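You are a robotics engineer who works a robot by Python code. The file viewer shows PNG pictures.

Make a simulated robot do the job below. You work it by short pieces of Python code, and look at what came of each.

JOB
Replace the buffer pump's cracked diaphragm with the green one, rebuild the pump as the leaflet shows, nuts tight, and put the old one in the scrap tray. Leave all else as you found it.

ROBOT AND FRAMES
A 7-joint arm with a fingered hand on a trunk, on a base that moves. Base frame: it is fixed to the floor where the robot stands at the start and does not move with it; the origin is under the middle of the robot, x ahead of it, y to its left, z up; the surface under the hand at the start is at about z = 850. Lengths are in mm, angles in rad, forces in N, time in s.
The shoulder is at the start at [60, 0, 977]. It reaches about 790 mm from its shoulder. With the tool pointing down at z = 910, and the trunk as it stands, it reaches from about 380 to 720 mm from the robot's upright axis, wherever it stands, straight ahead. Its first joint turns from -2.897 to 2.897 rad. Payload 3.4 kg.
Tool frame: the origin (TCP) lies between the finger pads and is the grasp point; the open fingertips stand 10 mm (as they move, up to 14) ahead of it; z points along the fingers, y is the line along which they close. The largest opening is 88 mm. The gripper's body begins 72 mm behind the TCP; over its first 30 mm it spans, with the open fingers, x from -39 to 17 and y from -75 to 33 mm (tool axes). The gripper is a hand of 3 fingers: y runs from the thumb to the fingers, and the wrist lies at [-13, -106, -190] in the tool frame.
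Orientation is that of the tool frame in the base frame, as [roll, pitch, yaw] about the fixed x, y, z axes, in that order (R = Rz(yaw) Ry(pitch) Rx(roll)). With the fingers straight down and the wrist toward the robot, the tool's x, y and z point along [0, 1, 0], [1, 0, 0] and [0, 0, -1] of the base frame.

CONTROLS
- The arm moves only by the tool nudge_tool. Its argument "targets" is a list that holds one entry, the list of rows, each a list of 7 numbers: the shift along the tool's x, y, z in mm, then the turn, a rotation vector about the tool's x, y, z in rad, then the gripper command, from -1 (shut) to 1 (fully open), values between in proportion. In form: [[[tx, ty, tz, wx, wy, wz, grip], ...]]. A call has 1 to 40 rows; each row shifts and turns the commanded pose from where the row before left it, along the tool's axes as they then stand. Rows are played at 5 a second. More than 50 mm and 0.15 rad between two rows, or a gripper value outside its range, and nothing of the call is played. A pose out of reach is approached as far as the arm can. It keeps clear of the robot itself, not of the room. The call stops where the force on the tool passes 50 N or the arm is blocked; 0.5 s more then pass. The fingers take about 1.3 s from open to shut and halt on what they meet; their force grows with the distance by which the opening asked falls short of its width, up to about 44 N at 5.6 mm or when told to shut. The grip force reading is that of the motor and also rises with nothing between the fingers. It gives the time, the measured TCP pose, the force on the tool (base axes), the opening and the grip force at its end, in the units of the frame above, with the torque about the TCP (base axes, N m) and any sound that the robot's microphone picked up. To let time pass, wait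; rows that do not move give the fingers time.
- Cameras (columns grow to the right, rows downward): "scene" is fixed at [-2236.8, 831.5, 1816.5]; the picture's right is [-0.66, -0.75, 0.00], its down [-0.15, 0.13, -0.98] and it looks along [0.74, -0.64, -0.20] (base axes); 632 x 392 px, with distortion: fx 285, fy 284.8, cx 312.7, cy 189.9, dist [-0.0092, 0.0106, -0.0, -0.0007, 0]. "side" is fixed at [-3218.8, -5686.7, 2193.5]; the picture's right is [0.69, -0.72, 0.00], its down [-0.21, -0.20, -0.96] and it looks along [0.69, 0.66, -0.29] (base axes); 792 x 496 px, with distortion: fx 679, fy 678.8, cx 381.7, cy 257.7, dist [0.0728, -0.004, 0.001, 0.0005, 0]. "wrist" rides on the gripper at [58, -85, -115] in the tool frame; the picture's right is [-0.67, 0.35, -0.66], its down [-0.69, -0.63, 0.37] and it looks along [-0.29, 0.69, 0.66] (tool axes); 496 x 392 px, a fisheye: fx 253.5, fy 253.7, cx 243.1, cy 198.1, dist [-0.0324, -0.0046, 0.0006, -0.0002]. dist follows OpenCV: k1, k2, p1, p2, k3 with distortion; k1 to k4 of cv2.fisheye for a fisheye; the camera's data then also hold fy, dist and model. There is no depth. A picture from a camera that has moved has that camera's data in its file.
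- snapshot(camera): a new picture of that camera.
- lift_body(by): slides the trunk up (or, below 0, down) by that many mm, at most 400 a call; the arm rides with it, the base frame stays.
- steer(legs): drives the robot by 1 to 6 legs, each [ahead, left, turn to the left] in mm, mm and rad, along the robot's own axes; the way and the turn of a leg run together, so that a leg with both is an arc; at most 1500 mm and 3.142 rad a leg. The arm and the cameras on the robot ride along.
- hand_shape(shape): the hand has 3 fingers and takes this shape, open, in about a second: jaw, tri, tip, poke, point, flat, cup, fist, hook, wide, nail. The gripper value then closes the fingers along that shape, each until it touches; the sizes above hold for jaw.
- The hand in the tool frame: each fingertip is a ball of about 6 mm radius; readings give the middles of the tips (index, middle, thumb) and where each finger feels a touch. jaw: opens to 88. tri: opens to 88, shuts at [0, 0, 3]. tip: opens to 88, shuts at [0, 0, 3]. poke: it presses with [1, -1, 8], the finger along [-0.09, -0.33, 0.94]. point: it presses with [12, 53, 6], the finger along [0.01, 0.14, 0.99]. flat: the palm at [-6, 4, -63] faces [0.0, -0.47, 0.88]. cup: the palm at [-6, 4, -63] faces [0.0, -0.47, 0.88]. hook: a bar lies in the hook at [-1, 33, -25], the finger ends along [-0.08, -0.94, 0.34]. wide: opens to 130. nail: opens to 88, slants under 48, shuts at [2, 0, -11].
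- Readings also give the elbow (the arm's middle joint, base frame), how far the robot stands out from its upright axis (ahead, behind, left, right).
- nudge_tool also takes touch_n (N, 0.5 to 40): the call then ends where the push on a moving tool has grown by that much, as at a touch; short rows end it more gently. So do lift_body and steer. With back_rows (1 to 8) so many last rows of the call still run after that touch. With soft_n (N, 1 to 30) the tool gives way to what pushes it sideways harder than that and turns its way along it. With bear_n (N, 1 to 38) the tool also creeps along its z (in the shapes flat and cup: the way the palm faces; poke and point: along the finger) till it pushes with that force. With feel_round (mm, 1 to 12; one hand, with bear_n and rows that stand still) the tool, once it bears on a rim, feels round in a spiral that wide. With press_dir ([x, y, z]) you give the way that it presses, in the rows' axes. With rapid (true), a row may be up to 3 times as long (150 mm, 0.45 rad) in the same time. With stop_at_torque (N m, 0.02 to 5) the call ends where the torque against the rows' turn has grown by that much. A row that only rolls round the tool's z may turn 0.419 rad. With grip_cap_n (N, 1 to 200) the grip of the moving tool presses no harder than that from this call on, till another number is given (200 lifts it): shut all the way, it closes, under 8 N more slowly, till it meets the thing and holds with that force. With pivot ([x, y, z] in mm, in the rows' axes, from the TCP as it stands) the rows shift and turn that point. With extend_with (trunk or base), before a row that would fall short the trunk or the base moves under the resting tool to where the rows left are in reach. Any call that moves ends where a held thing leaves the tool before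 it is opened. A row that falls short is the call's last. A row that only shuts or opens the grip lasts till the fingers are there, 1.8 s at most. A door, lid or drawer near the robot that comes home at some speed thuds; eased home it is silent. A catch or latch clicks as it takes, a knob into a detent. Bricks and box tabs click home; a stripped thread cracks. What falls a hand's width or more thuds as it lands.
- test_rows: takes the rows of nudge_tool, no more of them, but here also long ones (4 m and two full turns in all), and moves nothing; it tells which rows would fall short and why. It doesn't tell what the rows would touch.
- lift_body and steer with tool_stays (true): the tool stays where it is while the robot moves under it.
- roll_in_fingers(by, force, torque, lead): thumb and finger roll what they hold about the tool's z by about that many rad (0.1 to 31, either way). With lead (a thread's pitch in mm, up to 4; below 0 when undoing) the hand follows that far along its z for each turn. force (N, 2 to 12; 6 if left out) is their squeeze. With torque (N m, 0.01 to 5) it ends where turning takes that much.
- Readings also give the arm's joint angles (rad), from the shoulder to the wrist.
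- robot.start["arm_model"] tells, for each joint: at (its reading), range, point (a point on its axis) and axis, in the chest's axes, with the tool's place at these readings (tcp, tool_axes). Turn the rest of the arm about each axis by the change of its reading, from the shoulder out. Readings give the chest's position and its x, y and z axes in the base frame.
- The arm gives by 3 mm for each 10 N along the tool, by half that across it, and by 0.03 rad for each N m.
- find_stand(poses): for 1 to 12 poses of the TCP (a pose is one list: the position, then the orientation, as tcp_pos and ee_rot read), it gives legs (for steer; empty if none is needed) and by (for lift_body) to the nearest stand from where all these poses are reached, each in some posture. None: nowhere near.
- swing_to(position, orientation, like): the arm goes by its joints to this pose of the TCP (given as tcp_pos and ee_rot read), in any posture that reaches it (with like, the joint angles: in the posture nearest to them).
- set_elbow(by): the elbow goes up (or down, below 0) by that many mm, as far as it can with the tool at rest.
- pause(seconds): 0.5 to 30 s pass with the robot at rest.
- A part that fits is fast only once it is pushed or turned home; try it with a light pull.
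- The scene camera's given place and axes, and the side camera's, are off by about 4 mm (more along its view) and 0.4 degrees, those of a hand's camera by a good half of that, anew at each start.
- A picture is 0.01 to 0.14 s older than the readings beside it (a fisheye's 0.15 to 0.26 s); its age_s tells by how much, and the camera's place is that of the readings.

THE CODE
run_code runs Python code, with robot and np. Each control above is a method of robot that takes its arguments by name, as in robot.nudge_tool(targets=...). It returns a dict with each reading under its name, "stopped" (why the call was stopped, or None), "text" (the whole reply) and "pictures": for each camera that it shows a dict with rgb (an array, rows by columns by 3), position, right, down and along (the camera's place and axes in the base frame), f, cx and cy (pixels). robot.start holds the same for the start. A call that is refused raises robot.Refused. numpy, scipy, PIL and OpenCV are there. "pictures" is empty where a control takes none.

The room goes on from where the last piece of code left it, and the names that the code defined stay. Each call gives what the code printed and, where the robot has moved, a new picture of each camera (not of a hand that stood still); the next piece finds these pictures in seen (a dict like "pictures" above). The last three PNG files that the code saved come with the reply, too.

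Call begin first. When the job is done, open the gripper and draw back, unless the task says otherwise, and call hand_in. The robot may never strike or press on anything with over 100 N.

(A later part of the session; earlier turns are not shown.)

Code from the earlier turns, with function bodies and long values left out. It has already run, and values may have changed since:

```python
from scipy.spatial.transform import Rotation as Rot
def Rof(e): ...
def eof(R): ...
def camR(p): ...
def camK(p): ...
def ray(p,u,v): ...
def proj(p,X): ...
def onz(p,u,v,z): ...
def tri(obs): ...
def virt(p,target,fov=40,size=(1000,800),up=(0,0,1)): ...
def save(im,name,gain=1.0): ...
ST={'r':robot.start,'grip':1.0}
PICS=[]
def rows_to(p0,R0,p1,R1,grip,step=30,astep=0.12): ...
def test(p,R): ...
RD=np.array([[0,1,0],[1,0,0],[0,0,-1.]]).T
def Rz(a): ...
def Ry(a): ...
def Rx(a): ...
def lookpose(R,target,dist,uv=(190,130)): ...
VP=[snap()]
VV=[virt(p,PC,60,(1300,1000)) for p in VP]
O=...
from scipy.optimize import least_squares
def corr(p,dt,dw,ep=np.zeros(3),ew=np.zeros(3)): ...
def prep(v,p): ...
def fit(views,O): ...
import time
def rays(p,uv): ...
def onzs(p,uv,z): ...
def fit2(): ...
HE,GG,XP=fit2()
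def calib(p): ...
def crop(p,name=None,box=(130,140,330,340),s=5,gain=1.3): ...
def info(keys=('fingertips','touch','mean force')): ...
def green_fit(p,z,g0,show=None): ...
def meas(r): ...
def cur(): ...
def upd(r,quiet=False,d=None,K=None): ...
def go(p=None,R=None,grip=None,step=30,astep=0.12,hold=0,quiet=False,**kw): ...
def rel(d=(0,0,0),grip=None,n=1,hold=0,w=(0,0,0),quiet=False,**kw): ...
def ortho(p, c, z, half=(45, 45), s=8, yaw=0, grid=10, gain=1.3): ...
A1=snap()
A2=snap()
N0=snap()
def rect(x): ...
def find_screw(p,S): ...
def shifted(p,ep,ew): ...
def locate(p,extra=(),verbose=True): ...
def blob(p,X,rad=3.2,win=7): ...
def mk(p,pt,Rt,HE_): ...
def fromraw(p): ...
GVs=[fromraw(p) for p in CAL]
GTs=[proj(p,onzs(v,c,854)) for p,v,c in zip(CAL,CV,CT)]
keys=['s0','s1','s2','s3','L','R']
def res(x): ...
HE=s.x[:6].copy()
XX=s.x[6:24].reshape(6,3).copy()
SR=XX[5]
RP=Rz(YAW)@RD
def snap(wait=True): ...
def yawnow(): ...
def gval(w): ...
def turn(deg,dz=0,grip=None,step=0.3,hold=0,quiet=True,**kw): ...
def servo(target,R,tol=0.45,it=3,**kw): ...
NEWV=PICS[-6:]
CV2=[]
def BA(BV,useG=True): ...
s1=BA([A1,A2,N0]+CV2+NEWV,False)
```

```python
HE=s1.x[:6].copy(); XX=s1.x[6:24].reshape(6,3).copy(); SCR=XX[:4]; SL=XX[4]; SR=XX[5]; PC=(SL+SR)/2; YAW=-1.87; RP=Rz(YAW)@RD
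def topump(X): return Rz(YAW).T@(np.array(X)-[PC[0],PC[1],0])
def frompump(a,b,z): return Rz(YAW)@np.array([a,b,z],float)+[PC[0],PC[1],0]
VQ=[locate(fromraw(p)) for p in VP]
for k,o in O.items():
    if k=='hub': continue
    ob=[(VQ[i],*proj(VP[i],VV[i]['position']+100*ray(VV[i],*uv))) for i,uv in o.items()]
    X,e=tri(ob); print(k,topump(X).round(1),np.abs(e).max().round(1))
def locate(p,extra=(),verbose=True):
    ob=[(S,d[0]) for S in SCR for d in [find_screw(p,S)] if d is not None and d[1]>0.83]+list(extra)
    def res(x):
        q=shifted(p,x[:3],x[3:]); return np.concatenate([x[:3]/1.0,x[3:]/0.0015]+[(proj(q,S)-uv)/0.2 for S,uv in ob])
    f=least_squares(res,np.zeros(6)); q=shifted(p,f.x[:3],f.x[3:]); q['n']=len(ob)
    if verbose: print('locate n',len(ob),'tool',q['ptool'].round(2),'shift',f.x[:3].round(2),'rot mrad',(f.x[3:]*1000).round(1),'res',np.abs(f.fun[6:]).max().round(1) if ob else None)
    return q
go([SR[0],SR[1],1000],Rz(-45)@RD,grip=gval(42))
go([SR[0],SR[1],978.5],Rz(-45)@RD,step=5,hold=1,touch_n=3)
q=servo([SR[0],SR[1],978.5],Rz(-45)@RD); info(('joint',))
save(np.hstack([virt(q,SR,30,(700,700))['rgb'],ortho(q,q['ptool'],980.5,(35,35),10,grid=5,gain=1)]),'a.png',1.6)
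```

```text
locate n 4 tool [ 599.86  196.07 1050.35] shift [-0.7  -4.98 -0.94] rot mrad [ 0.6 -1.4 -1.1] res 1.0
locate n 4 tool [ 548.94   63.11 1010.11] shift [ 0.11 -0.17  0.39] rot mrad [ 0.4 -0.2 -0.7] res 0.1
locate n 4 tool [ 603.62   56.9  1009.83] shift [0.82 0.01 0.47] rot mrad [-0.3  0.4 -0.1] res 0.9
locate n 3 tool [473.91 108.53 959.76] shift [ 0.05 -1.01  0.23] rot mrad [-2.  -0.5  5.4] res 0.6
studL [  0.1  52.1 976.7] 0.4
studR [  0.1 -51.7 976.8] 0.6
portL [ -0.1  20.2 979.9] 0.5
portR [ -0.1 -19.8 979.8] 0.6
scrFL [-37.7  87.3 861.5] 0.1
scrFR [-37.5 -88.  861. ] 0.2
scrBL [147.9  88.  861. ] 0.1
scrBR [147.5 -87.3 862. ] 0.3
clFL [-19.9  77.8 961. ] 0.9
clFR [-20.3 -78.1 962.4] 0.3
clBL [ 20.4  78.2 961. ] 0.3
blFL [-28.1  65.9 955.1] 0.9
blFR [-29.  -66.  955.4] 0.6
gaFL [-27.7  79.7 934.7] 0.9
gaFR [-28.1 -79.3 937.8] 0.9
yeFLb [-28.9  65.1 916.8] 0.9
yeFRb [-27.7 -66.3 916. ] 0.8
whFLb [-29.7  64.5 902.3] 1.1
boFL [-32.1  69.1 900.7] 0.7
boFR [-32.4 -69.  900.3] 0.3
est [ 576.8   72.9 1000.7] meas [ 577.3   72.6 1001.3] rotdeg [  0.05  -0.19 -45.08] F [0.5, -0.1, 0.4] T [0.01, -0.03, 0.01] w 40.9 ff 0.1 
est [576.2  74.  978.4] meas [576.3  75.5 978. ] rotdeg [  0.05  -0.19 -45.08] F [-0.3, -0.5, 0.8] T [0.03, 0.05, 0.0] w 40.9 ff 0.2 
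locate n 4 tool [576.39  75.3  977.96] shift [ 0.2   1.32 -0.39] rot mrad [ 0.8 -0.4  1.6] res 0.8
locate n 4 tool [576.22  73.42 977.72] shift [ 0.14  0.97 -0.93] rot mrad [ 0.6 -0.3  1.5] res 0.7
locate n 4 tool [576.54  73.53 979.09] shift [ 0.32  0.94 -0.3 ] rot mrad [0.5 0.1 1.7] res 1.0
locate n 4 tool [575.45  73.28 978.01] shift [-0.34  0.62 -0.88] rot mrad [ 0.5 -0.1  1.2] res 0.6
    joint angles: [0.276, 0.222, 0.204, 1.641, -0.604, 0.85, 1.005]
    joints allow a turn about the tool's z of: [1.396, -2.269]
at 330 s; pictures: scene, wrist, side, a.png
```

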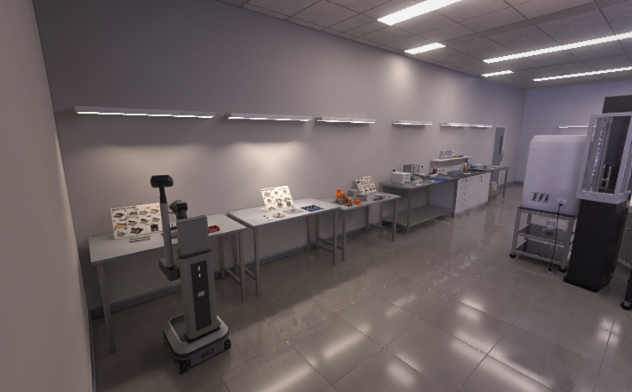

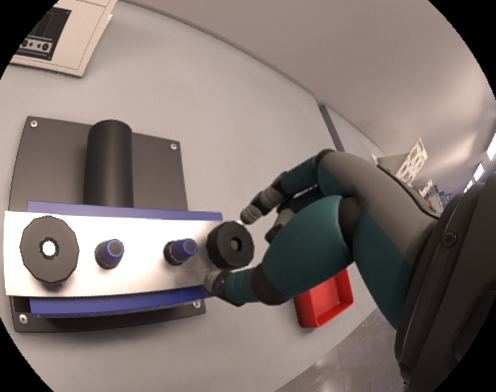

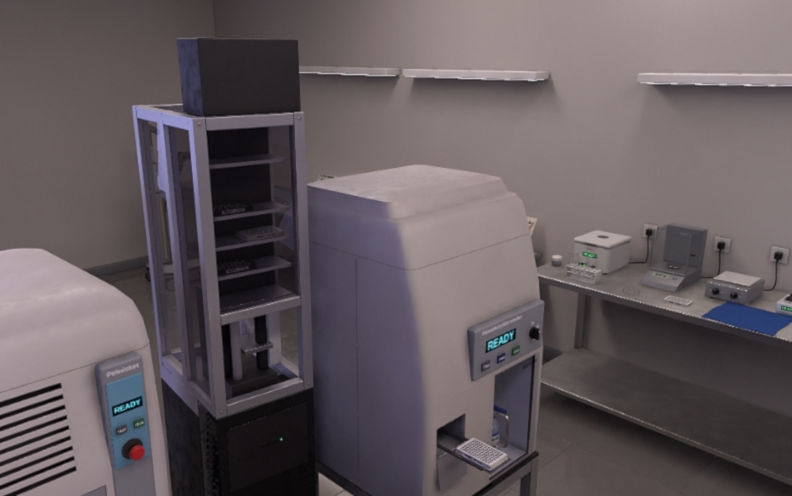

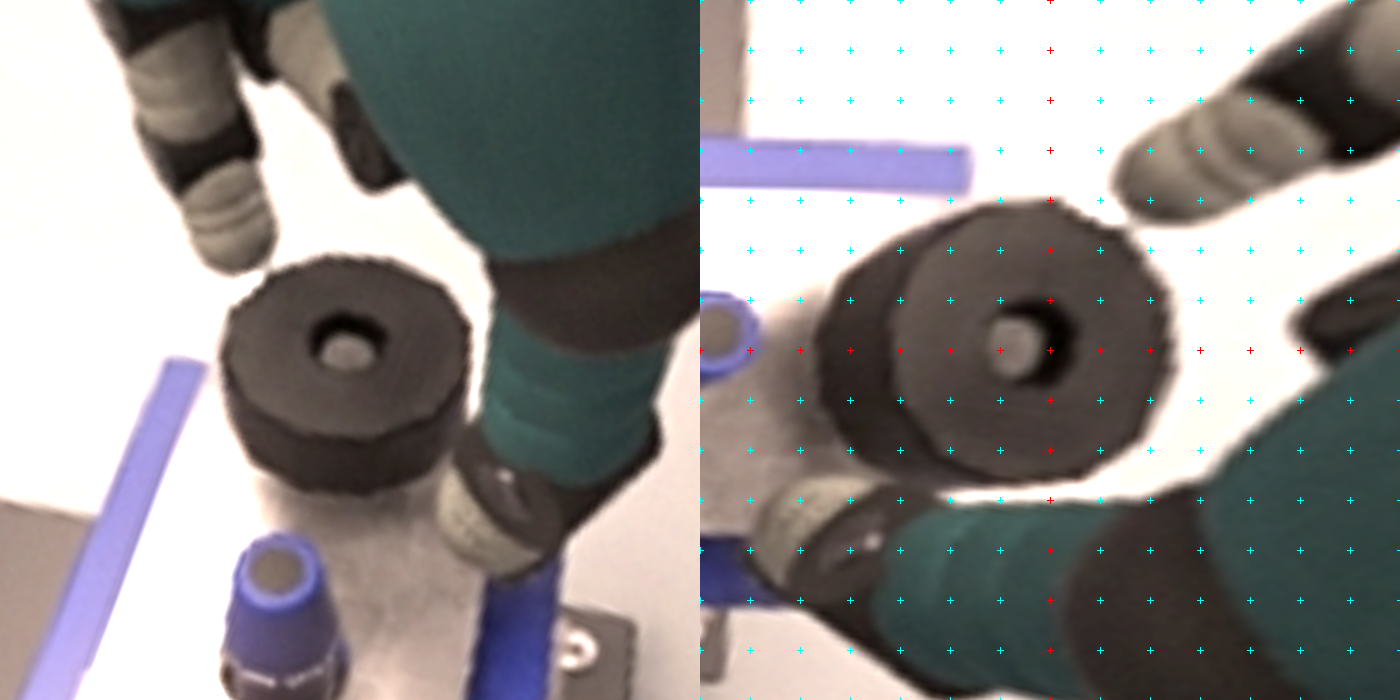

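```python
def stroke_undo(deg=110,pull=2.0,rise=0.38,cap=9):
    # starts open at the clockwise end; ends holding, after the pull test
    rel(grip=-1,quiet=True,grip_cap_n=cap)
    w0=ST['r']['grip_width']
    r=turn(deg,step=0.25,hold=1); T=r['torque'][2]; F=r['wrist_force']
    r=rel([0,0,pull],hold=3,quiet=True); fz=r['mean force'][2]
    print('w',w0,r['grip_width'],'yaw %.0f'%yawnow(),'F',F,'Tz',T,'pull',r['mean force'],'pos',ST['p'].round(1),r['stopped'] or '')
    return fz
def back(deg=110,pull=2.0,rise=0.38,c=None):
    rel([0,0,rise-pull],quiet=True)
    rel(grip=gval(38),quiet=True)
    turn(-deg,step=0.35,hold=1)
go([SR[0],SR[1],976.8],Rz(-55)@RD,grip=gval(38),hold=1)
t0=time.time()
for i in range(2):
    fz=stroke_undo(); info(); q=locate(snap())
    back()
print(time.time()-t0)
q=locate(snap())
save(np.hstack([virt(q,SR,30,(700,700))['rgb'],ortho(q,SR,980,(35,35),10,grid=5,gain=1)]),'a.png',1.6)
```

```text
est [576.   72.9 976.7] meas [575.5  72.  976.4] rotdeg [ -0.25   0.3  -54.82] F [0.2, 0.2, 0.4] T [-0.02, -0.01, -0.01] w 37.8 ff 0.2 
w 25.2 23.2 yaw 55 F [2.5, 1.9, 0.0] Tz -0.05 pull [1.0, 0.68, -1.98] pos [576.2  72.7 978.3] 
    mean force: [1.0, 0.68, -1.98]
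    fingertips: [[1.0, 17.3, 2.9], [-7.6, -2.3, -49.8], [-0.4, -19.3, 1.7]]
    touch: [[0.7, 13.7, 3.0], -, [0.4, -14.8, 1.3]]
locate n 4 tool [577.27  73.35 977.09] shift [ 1.05  0.64 -1.23] rot mrad [ 0.2 -0.3 -0.8] res 0.9
w 23.7 24.0 yaw 55 F [-0.9, -1.2, 0.6] Tz -0.01 pull [0.62, 1.52, -2.84] pos [576.6  73.6 978.1] 
    mean force: [0.62, 1.52, -2.84]
    fingertips: [[-0.7, 16.4, 3.1], [-6.6, -1.0, -50.1], [1.2, -18.7, 2.6]]
    touch: [[-0.2, 13.6, 3.6], -, [1.4, -13.5, 1.2]]
locate n 4 tool [576.65  73.2  977.34] shift [ 0.09 -0.45 -0.72] rot mrad [-0.1 -0.3 -1.6] res 0.8
20.253822803497314
locate n 2 tool [576.23  73.74 977.81] shift [-0.52  0.59  0.62] rot mrad [-0.  -0.1  0.5] res 0.4
at 348 s; pictures: scene, wrist, side, a.png
```

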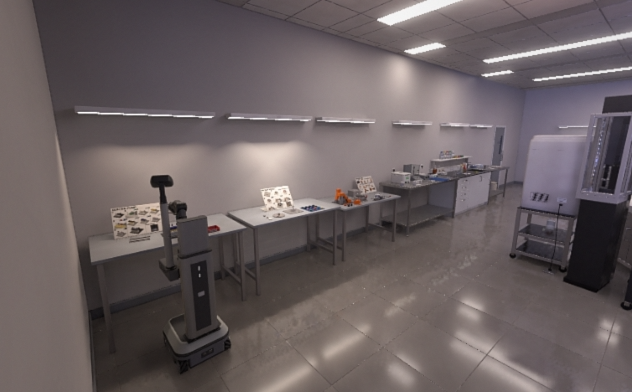

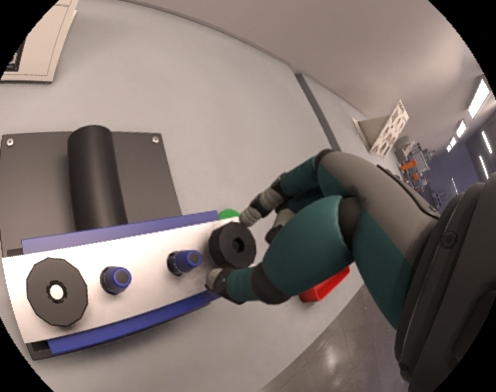

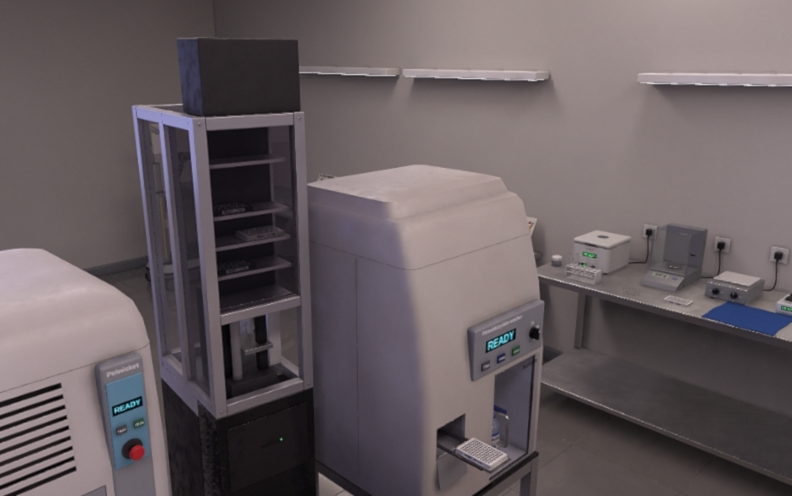

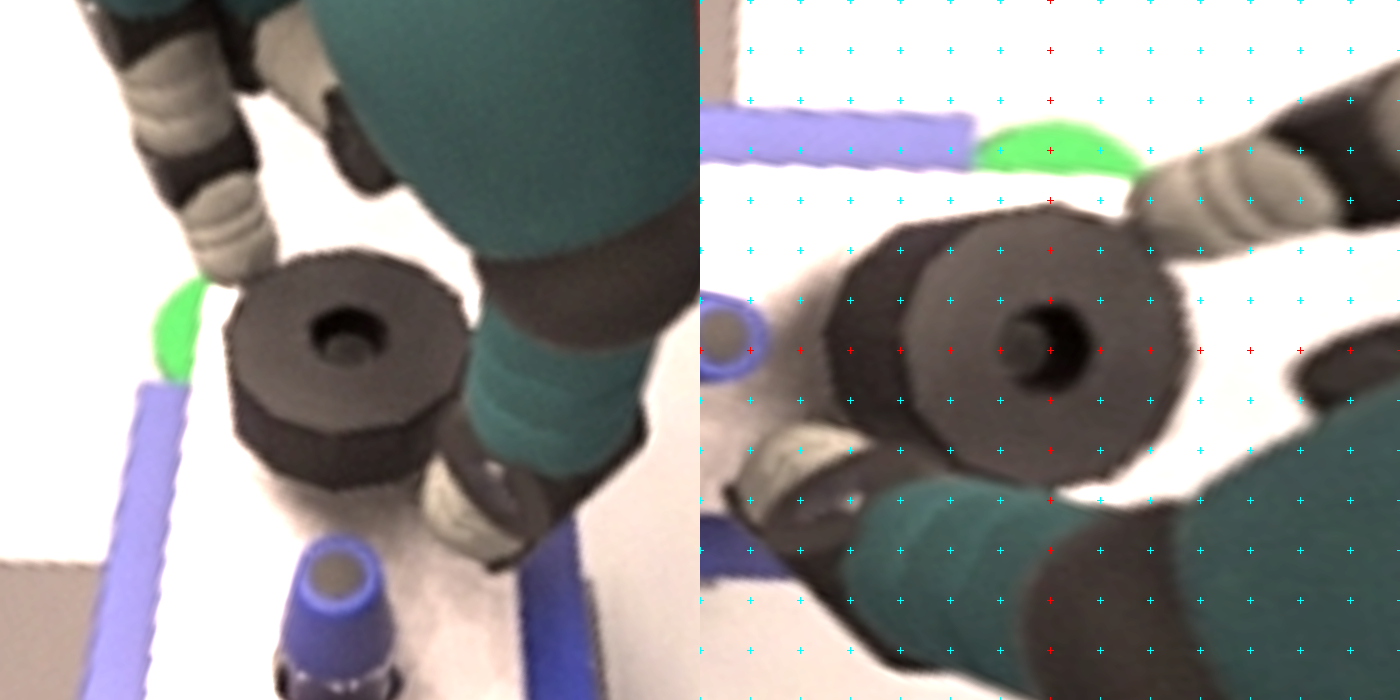

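```python
def undo_loop(n,S,rise=0.38):
    for i in range(n):
        fz=stroke_undo(rise=rise)
        if fz>-1.2:
            r=rel([0,0,2],hold=3,quiet=True); print('  more',r['mean force'])
            if r['mean force'][2]>-1.5: print('FREE?'); return True
            rel([0,0,-2],quiet=True)
        back(rise=rise)
        e=np.r_[S[:2]-ST['p'][:2],0]
        if np.abs(e).max()>0.7: rel(e,quiet=True)
    return False
free=undo_loop(10,SR)
q=locate(snap())
save(np.hstack([virt(q,SR,30,(700,700))['rgb'],ortho(q,SR,983.8,(35,35),10,grid=5,gain=1)]),'a.png',1.6)
```

```text
w 22.6 22.5 yaw 55 F [-0.6, 2.3, 0.5] Tz 0.03 pull [-0.54, 2.35, -0.16] pos [576.8  72.8 979.6] 
  more [0.39, 2.3, -0.77]
FREE?
locate n 4 tool [576.81  72.78 980.39] shift [ 0.03 -0.16 -0.94] rot mrad [-0.7 -0.3 -0.6] res 0.6
at 354 s; pictures: scene, wrist, side, a.png
```

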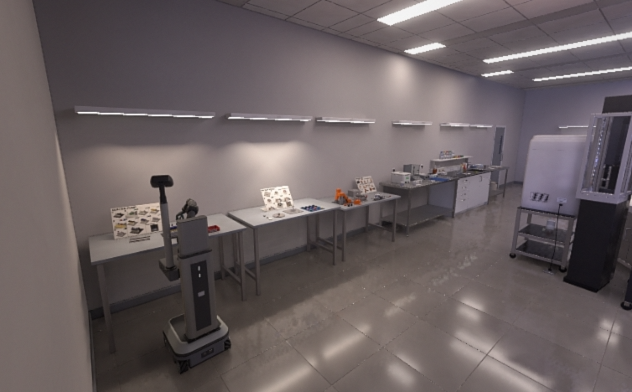

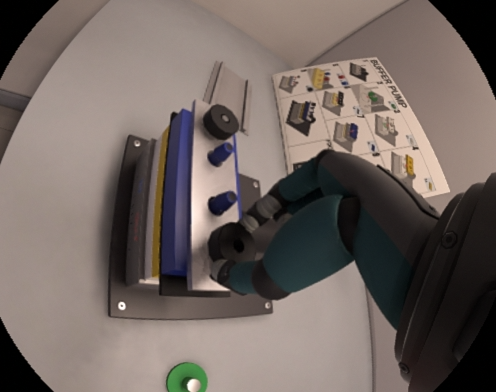

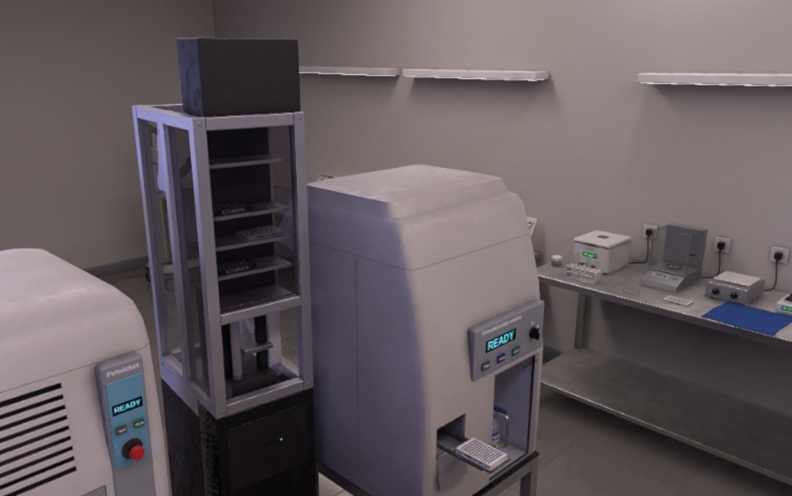

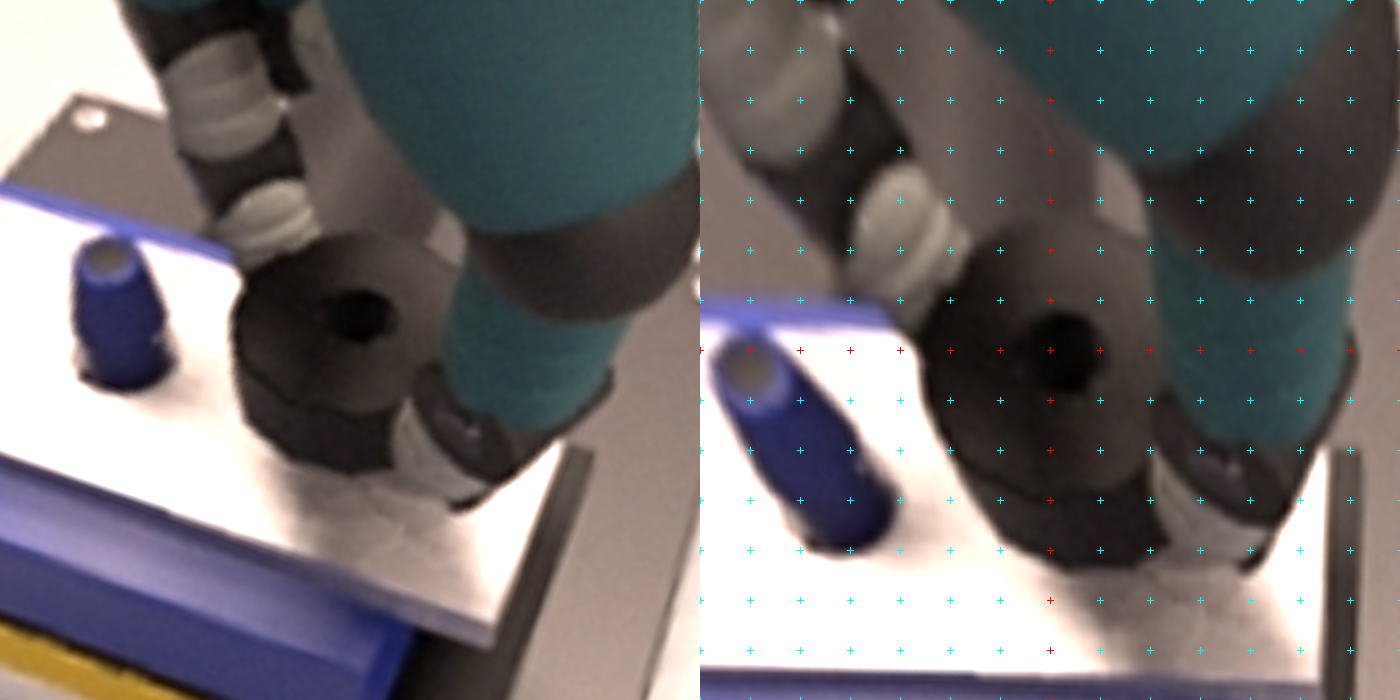

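```python
rel([-0.3,0.7,0],quiet=True)
rel([0,0,6],n=4,hold=2,touch_n=4); info()
if not ST['r']['stopped']:
    rel([0,0,24],n=8,hold=2,touch_n=4); info()
q=locate(snap())
save(np.hstack([virt(q,q['ptool']-[0,0,15],35,(700,700))['rgb'],ortho(q,q['ptool'],q['ptool'][2]+2.5,(35,35),10,grid=5,gain=1)]),'a.png',1.6)
```

```text
est [576.7  73.3 987.5] meas [577.1  72.7 988.4] rotdeg [ 0.27  0.25 54.84] F [-0.12, 0.68, -0.74] T [0.02, 0.01, -0.03] w 22.1 ff 8.3 
    mean force: [-0.12, 0.68, -0.74]
    fingertips: [[0.1, 17.8, 3.7], [-6.9, -2.2, -48.9], [-1.5, -18.7, 2.2]]
    touch: [[-0.6, 14.1, 2.8], -, [-2.0, -14.4, 2.4]]
est [ 576.5   73.2 1011.1] meas [ 575.9   73.  1010.2] rotdeg [ 0.22  0.22 55.02] F [-0.24, -0.07, 0.2] T [0.0, -0.04, 0.01] w 22.1 ff 9.6 
    mean force: [-0.24, -0.07, 0.2]
    fingertips: [[0.1, 17.8, 3.7], [-6.9, -2.2, -48.9], [-1.5, -18.7, 2.2]]
    touch: [[0.3, 14.1, 3.6], -, [-1.9, -14.8, 2.2]]
locate n 4 tool [ 576.63   73.37 1010.33] shift [ 0.17  0.17 -0.79] rot mrad [ 0.1 -0.2 -0.6] res 0.5
at 359 s; pictures: scene, wrist, side, a.png
```

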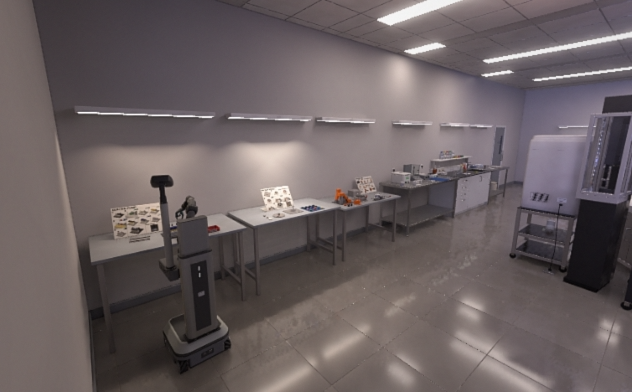

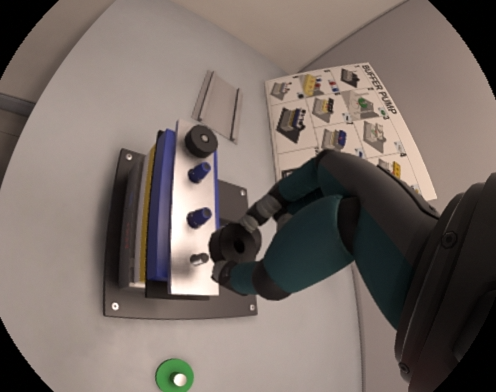

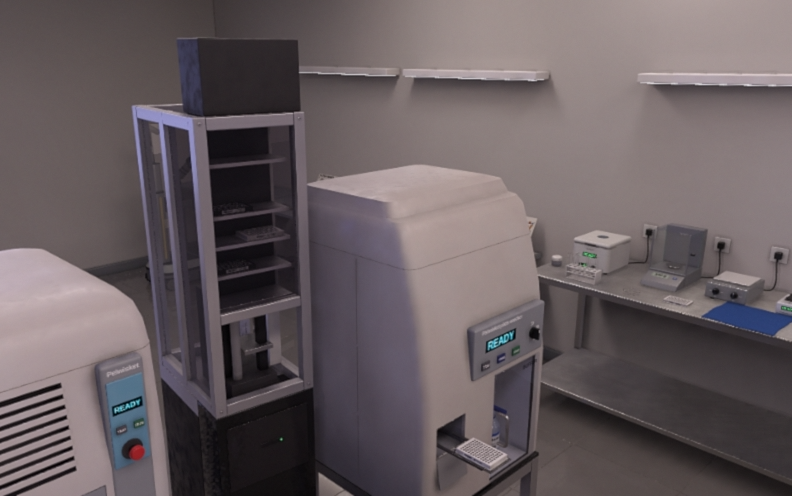

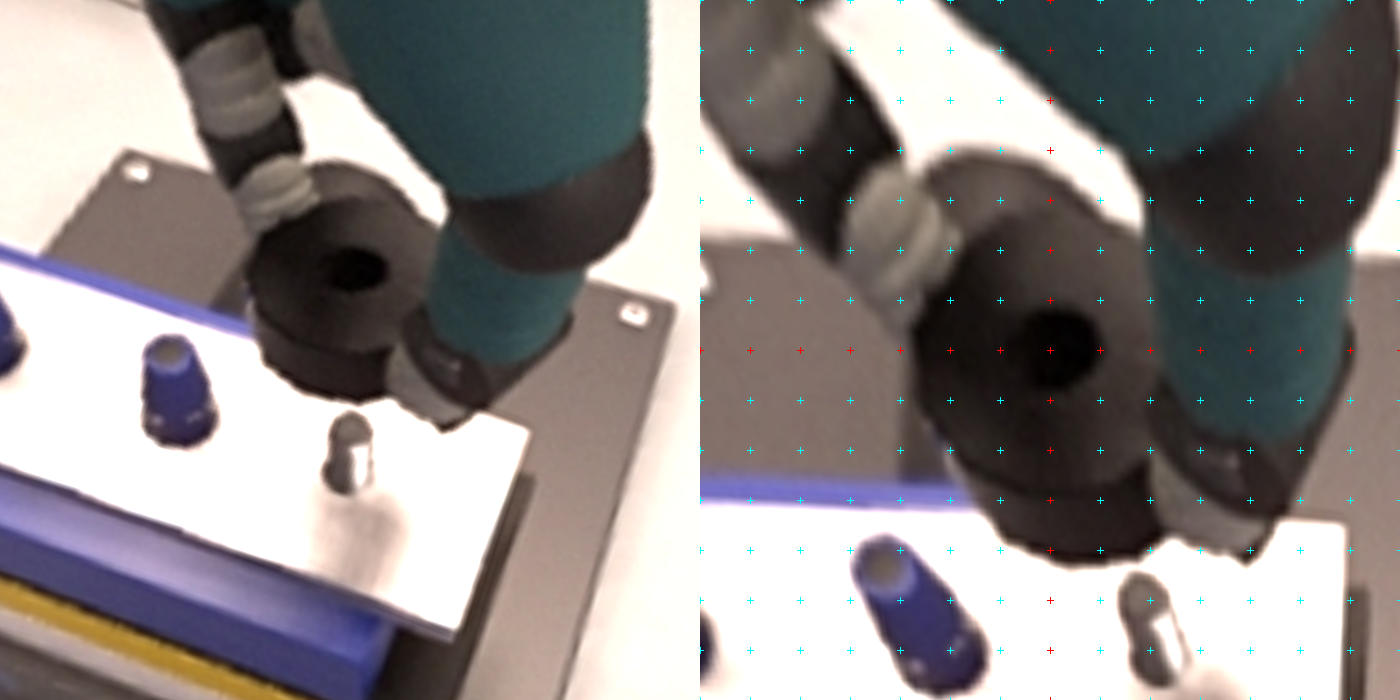

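```python
go([560,60,1030],RD,step=20)
go([465,-50,1010],RD,step=25)
go([465,-50,875],RD,step=25)
go([465,-50,858],RD,step=1.5,touch_n=1.5); info()
rel(grip=gval(44),hold=1)
rel([0,0,35],n=4,hold=1)
q=snap()
save(np.hstack([virt(q,[465,-50,860],35,(700,700))['rgb'],ortho(q,[465,-50],865.5,(35,35),10,grid=5,gain=1)]),'a.png',1.4)
```

```text
est [ 559.8   60.1 1030.2] meas [ 559.5   60.4 1030.8] rotdeg [0.06 0.26 0.13] F [0.5, 0.2, -0.1] T [-0.01, 0.04, -0.02] w 22.3 ff 8.6 
est [ 465.1  -50.4 1009.4] meas [ 465.1  -50.8 1009. ] rotdeg [ 0.06 -0.15  0.13] F [-0.3, 0.4, -0.5] T [-0.01, -0.03, 0.01] w 22.3 ff 8.6 
est [465.5 -49.6 875.3] meas [465.9 -49.3 875.6] rotdeg [-0.11  0.03  0.07] F [-0.1, -0.6, -0.8] T [0.01, 0.0, 0.0] w 22.5 ff 8.9 
est [465.4 -48.8 863.2] meas [465.4 -48.8 863.2] rotdeg [-0.11 -0.09  0.07] F [0.8, 0.9, 1.2] T [0.02, -0.02, 0.0] w 22.7 ff 8.9 STOP stopped in row 11: the force on the tool changed by as much as was asked; the commanded po
    fingertips: [[0.2, 16.1, 2.5], [-6.9, -2.2, -48.9], [0.0, -19.0, 2.2]]
    touch: [[-0.6, 13.2, 3.7], -, [-1.4, -14.2, 1.8]]
    stopped in row 11: the force on the tool changed by as much as was asked; the commanded pose now lies on the row's line, as far along as the tool got
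est [465.6 -48.8 863.3] meas [466.  -48.8 863.6] rotdeg [-0.11 -0.03 -0.39] F [0.19, -0.28, 0.55] T [0.0, 0.02, 0.0] w 43.5 ff 0.0 
est [465.6 -49.3 898.7] meas [465.5 -50.5 899.6] rotdeg [-0.11 -0.03 -0.39] F [-0.2, -0.1, 0.9] T [-0.01, 0.0, -0.01] w 43.5 ff 0.1
at 370 s; pictures: scene, wrist, side, a.png
```

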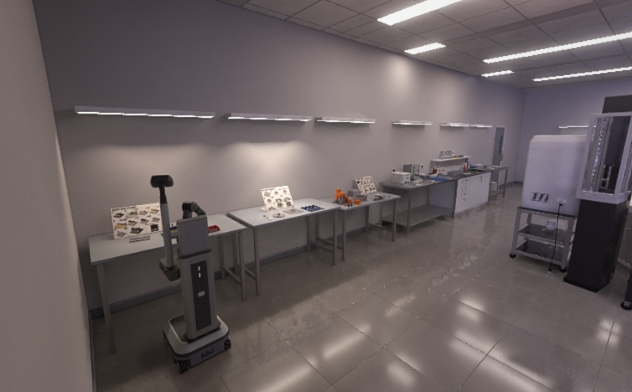

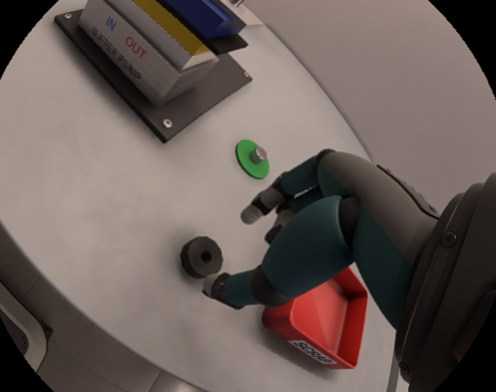

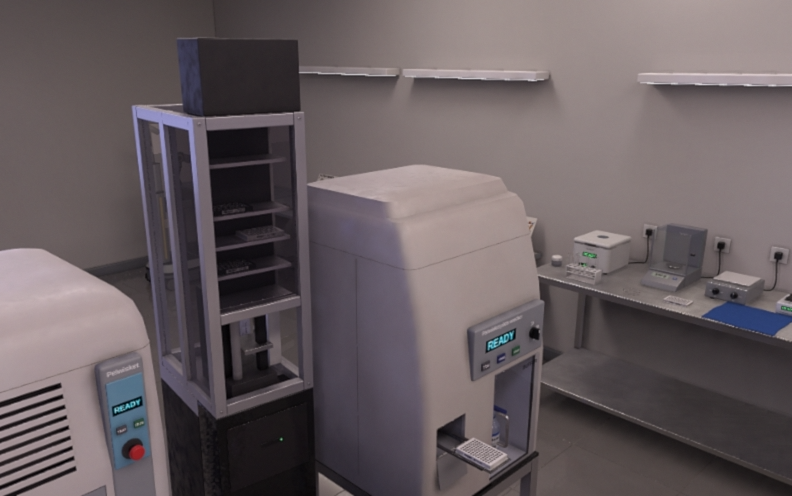

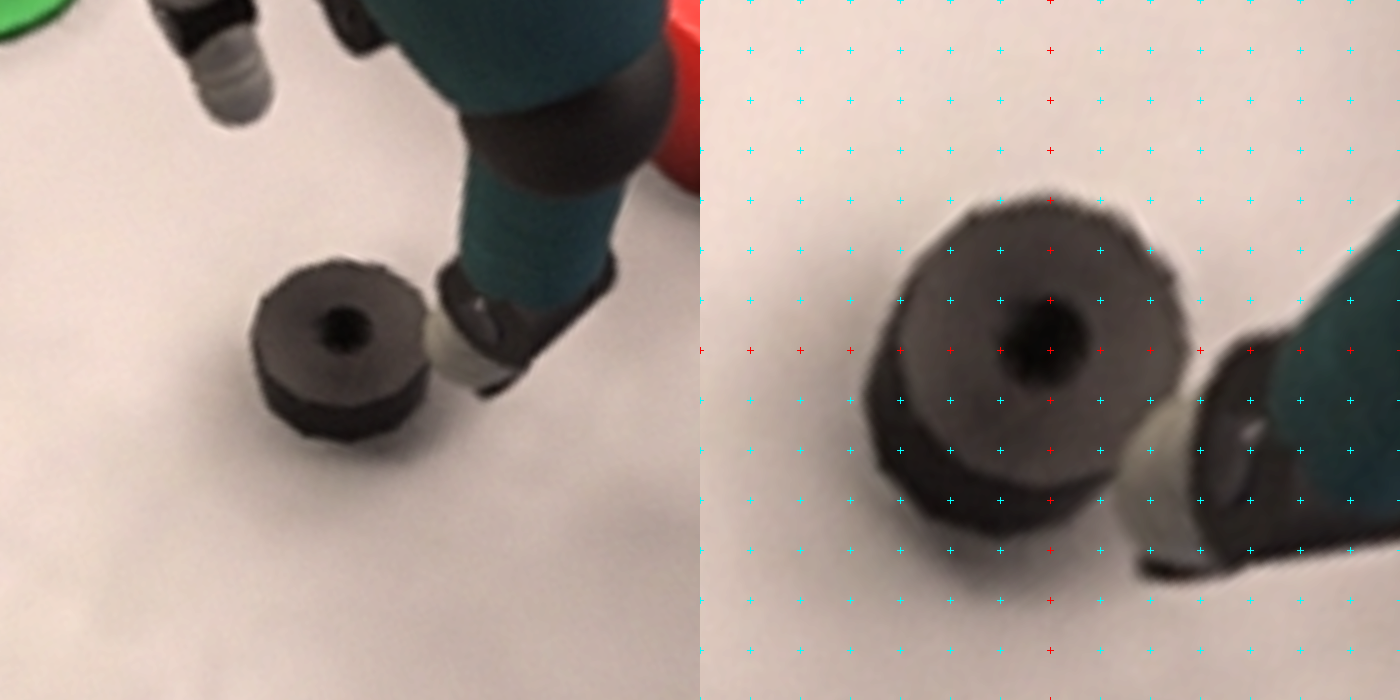

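```python
go([465,-49,1010],RD)
go([SL[0],SL[1],1010],Rz(-55)@RD,grip=gval(40))
go([SL[0],SL[1],985],Rz(-55)@RD,step=8)
q=servo([SL[0],SL[1],985],Rz(-55)@RD,tol=0.7,it=2)
rel([0,0,-11],n=3,hold=1,touch_n=3); info()
rel(grip=-1,hold=1,grip_cap_n=15); info()
for i in range(6):
    r=turn(4,hold=2); print('yaw %.1f'%yawnow(),r['torque'],r['mean force'],r['fingertips'])
```

```text
est [ 463.9  -49.3 1009.3] meas [ 463.   -49.6 1008.8] rotdeg [ 0.   -0.09  0.07] F [0.6, 0.0, -0.2] T [-0.01, -0.01, 0.01] w 43.5 ff 0.1 
est [ 580.8  177.  1009.9] meas [ 581.8  176.7 1009.8] rotdeg [  0.1    0.32 -54.88] F [-0.5, 0.2, 0.1] T [-0.01, 0.02, -0.03] w 39.0 ff 0.0 
est [579.4 177.6 985.2] meas [579.1 178.  985.8] rotdeg [ -0.07  -0.14 -54.76] F [0.1, -0.5, 0.5] T [-0.04, -0.01, 0.03] w 39.0 ff 0.1 
locate n 3 tool [579.46 178.28 985.11] shift [ 0.04  0.67 -0.13] rot mrad [0.4 0.2 0.3] res 0.4
locate n 3 tool [579.3  177.89 985.51] shift [-0.39  0.75 -0.  ] rot mrad [0.2 0.3 0.4] res 0.8
est [579.7 177.4 974.4] meas [579.6 177.9 974.1] rotdeg [ -0.07  -0.14 -54.76] F [0.4, 0.0, 0.2] T [0.02, -0.02, -0.02] w 39.0 ff 0.0 
    fingertips: [[-0.5, 25.4, 3.8], [-7.3, -2.9, -40.2], [-0.3, -26.7, 1.5]]
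est [579.7 177.2 974.6] meas [579.7 176.7 975.2] rotdeg [  0.01  -0.11 -54.94] F [0.56, -1.06, -0.02] T [-0.03, 0.0, -0.06] w 20.2 ff 15.3 
    mean force: [0.56, -1.06, -0.02]
    fingertips: [[-0.5, 16.3, 4.3], [-6.7, -3.1, -45.0], [1.0, -18.7, 2.3]]
    touch: [[-0.8, 14.4, 3.5], -, [-0.1, -15.4, 2.6]]
yaw -51.0 [0.02, 0.0, -0.06] [2.19, -2.86, 0.56] [[-0.5, 16.3, 4.3], [-7.0, -3.3, -48.3], [1.0, -18.7, 2.3]]
yaw -47.1 [0.01, -0.01, -0.06] [0.98, -1.82, 0.86] [[-0.5, 16.3, 4.3], [-7.6, -2.5, -49.2], [1.0, -18.7, 2.3]]
yaw -43.1 [0.0, -0.01, -0.04] [1.43, -0.67, 1.01] [[-0.5, 16.3, 4.3], [-7.6, -2.5, -49.2], [-0.1, -18.0, 2.3]]
yaw -39.1 [0.0, 0.05, -0.07] [3.04, -0.32, 0.99] [[-0.5, 16.3, 4.3], [-7.6, -2.5, -49.2], [-0.1, -18.0, 2.3]]
yaw -35.2 [-0.01, 0.01, -0.07] [1.94, -0.77, -0.05] [[-0.5, 16.3, 4.3], [-7.6, -2.5, -49.2], [-0.1, -18.0, 2.3]]
yaw -30.8 [-0.04, -0.01, -0.03] [3.13, 0.4, 0.88] [[-0.5, 16.3, 4.3], [-7.6, -2.5, -49.2], [-0.1, -18.0, 2.3]]
at 383 s; pictures: scene, wrist, side
```

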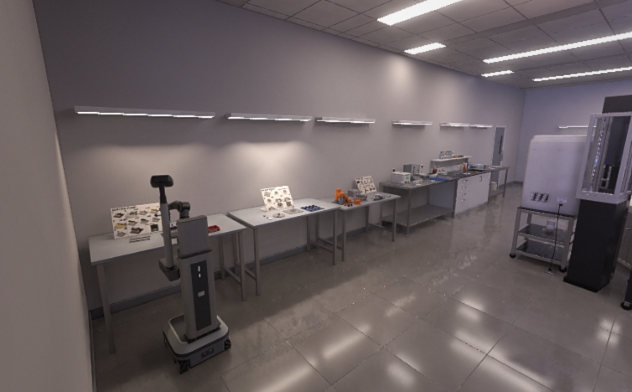

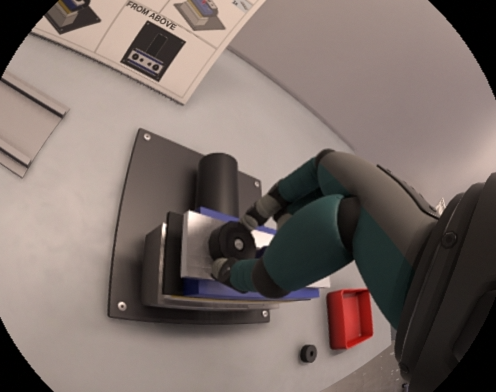

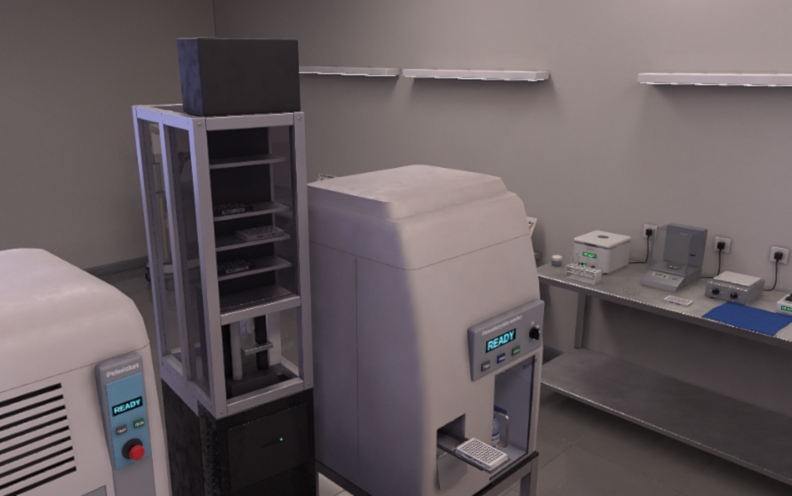

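```python
for i in range(4):
    r=turn(21.4,hold=2); print('yaw %.1f'%yawnow(),r['torque'],r['mean force'])
back(pull=0)
free=undo_loop(13,SL)
q=locate(snap())
save(np.hstack([virt(q,SL,30,(700,700))['rgb'],ortho(q,SL,q['ptool'][2]+2.5,(35,35),10,grid=5,gain=1)]),'a.png',1.6)
```

```text
yaw -9.9 [0.02, -0.02, -0.04] [1.98, -0.35, 0.04]
yaw 11.6 [0.0, 0.0, 0.0] [1.86, 0.26, -0.02]
yaw 33.2 [0.04, 0.01, -0.04] [2.3, 0.57, 0.94]
yaw 54.6 [-0.01, 0.0, -0.04] [2.95, 0.46, 0.69]
w 23.5 22.2 yaw 54 F [2.3, -1.2, -0.1] Tz -0.05 pull [0.18, -2.58, -1.71] pos [579.1 177.2 976.6] 
w 25.3 24.9 yaw 55 F [-2.6, 0.3, 0.8] Tz -0.03 pull [-1.44, 0.55, -2.84] pos [579.8 177.5 977.3] 
w 24.5 22.5 yaw 55 F [2.0, -1.6, 1.2] Tz 0.02 pull [2.48, -1.89, -1.98] pos [579.6 177.  978.1] 
w 22.6 21.6 yaw 55 F [2.5, -0.3, -0.7] Tz -0.03 pull [1.03, -0.06, -3.6] pos [579.5 177.  976.9] 
w 24.4 21.3 yaw 55 F [5.0, -1.1, 0.7] Tz -0.04 pull [5.36, -1.66, -1.05] pos [579.7 176.6 978.5] 
  more [5.35, -1.54, -5.06]
w 21.8 22.1 yaw 55 F [3.0, -1.8, 0.7] Tz -0.03 pull [3.25, -1.89, -2.44] pos [578.8 177.7 978.8] 
w 23.3 24.0 yaw 55 F [3.2, 0.4, 0.9] Tz -0.02 pull [0.73, 0.39, -2.7] pos [580.  177.4 978.7] 
w 23.5 21.7 yaw 55 F [4.4, -0.2, -1.0] Tz -0.02 pull [3.1, -0.02, -2.88] pos [579.3 177.1 979.2] 
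w 26.5 24.8 yaw 55 F [-0.3, -2.0, 0.2] Tz -0.04 pull [0.05, -0.77, -2.88] pos [578.8 177.  980.1] 
w 27.2 26.8 yaw 55 F [-1.3, -0.4, -0.6] Tz -0.02 pull [-0.93, 0.14, -0.34] pos [579.9 177.6 980.5] 
  more [-0.64, -0.12, -0.21]
FREE?
locate n 3 tool [580.45 177.24 981.84] shift [ 0.35 -0.22 -0.52] rot mrad [ 0.4 -0.6  1.3] res 1.3
at 477 s; pictures: scene, wrist, side, a.png
```

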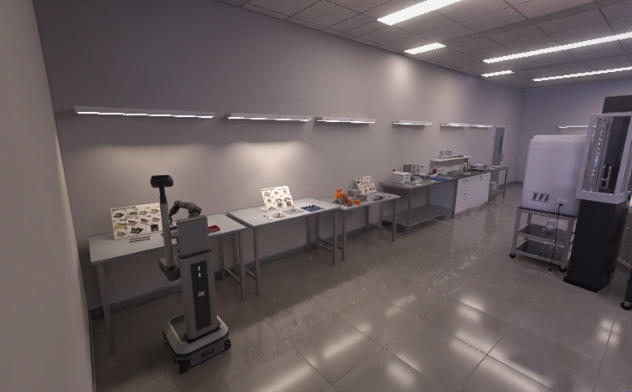

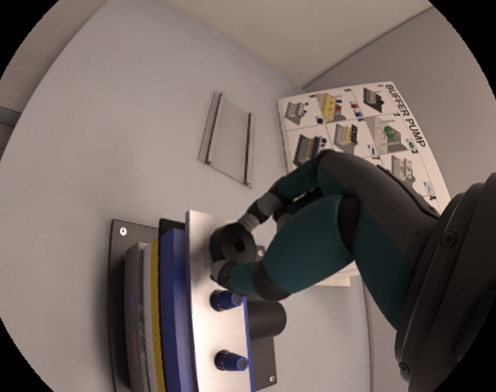

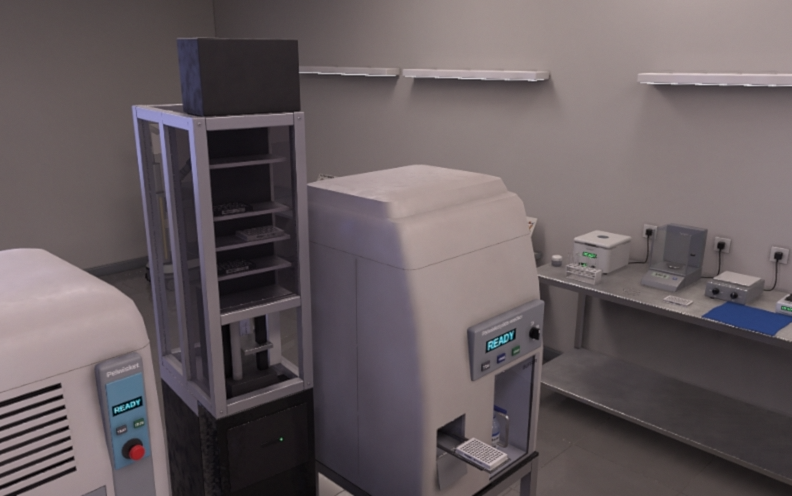

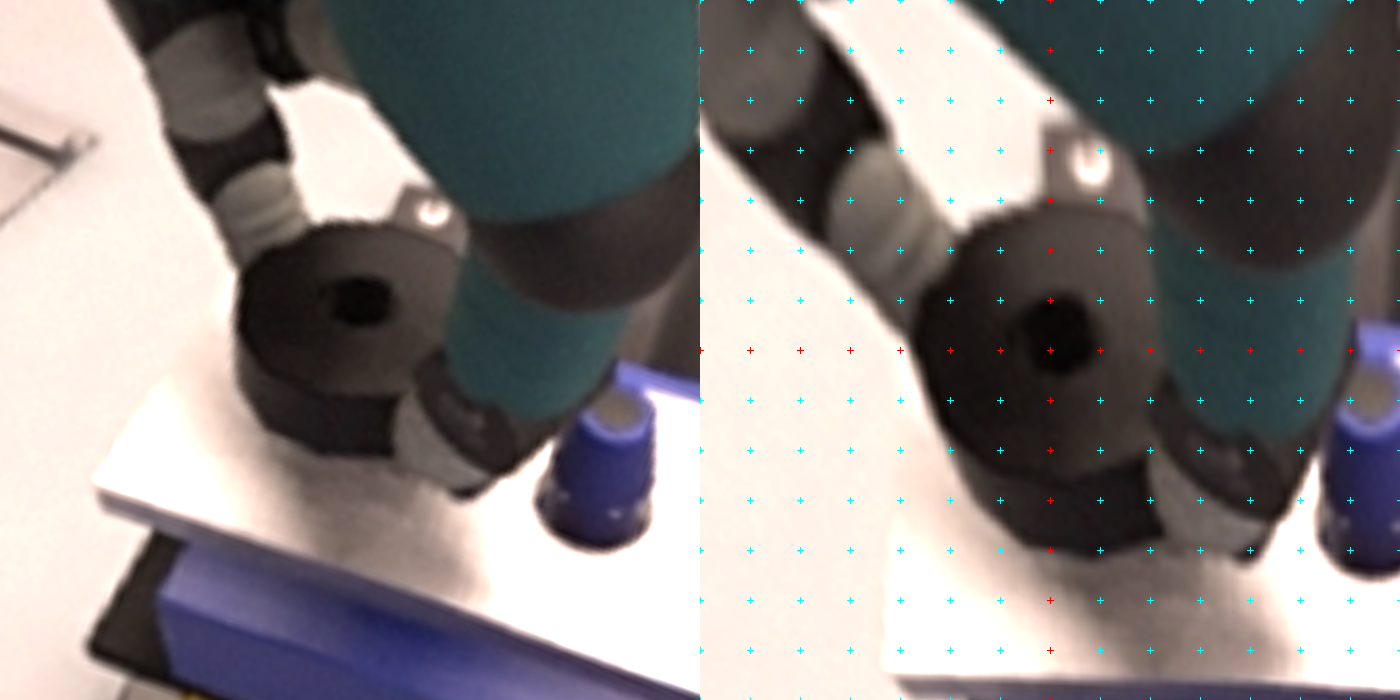

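```python
rel([0,0,8],n=5,hold=1,touch_n=4)
if not ST['r']['stopped']:
    rel([0,0,24],n=8,hold=1,touch_n=4)
if not ST['r']['stopped']:
    go([560,160,1030],RD,step=20)
    go([465,15,1010],RD,step=25)
    go([465,15,875],RD,step=25); info()
    go([465,15,858],RD,step=1.5,touch_n=1.5)
    rel(grip=gval(44),hold=1)
    rel([0,0,35],n=4,hold=1)
    q=snap()
    save(ortho(q,[465,-15],865.5,(35,65),10,grid=5,gain=1),'a.png',1.4)
```

```text
est [579.7 177.6 989.9] meas [578.8 178.1 988.8] rotdeg [-0.09 -0.09 54.73] F [-0.3, 0.1, 0.2] T [0.01, 0.02, -0.03] w 26.8 ff 9.2 
est [ 579.3  177.5 1013.9] meas [ 578.4  177.1 1013.9] rotdeg [-0.03 -0.19 54.61] F [-0.2, -0.6, -0.7] T [-0.01, -0.01, 0.0] w 26.8 ff 9.2 
est [ 560.   160.2 1030.3] meas [ 559.9  160.7 1030.9] rotdeg [-0.29  0.03  0.13] F [0.2, -0.3, -0.1] T [-0.02, 0.02, 0.02] w 26.8 ff 9.4 
est [ 464.8   15.4 1010.1] meas [ 464.7   15.7 1010.1] rotdeg [-0.29  0.03  0.07] F [0.0, -0.1, -0.9] T [0.0, -0.03, 0.01] w 26.8 ff 9.3 
est [465.1  15.1 875.8] meas [465.2  15.2 876.4] rotdeg [ 0.17 -0.21  0.18] F [0.6, -0.1, -1.4] T [-0.02, 0.02, 0.03] w 26.8 ff 9.3 
    fingertips: [[0.2, 18.1, 3.0], [-8.5, -2.3, -48.7], [-0.7, -17.9, 1.5]]
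    touch: [[-1.0, 14.7, 3.4], -, [0.6, -15.2, 1.8]]
est [465.7  14.8 862.9] meas [465.7  14.8 862.9] rotdeg [ 0.4   0.09 -0.33] F [-0.6, 0.3, -0.1] T [-0.03, -0.02, 0.03] w 26.8 ff 8.5 STOP stopped in row 10: the force on the tool changed by as much as was asked; the commanded po
est [465.6  14.9 862.9] meas [465.3  15.  862.8] rotdeg [ 0.4   0.09 -0.33] F [0.37, 0.25, 0.23] T [0.01, -0.04, 0.0] w 43.5 ff 0.1 
est [465.3  15.  897.9] meas [464.6  15.2 898.1] rotdeg [ 0.4   0.09 -0.33] F [0.0, -0.2, -0.6] T [0.01, -0.01, 0.0] w 43.5 ff 0.0
at 492 s; pictures: scene, wrist, side, a.png
```

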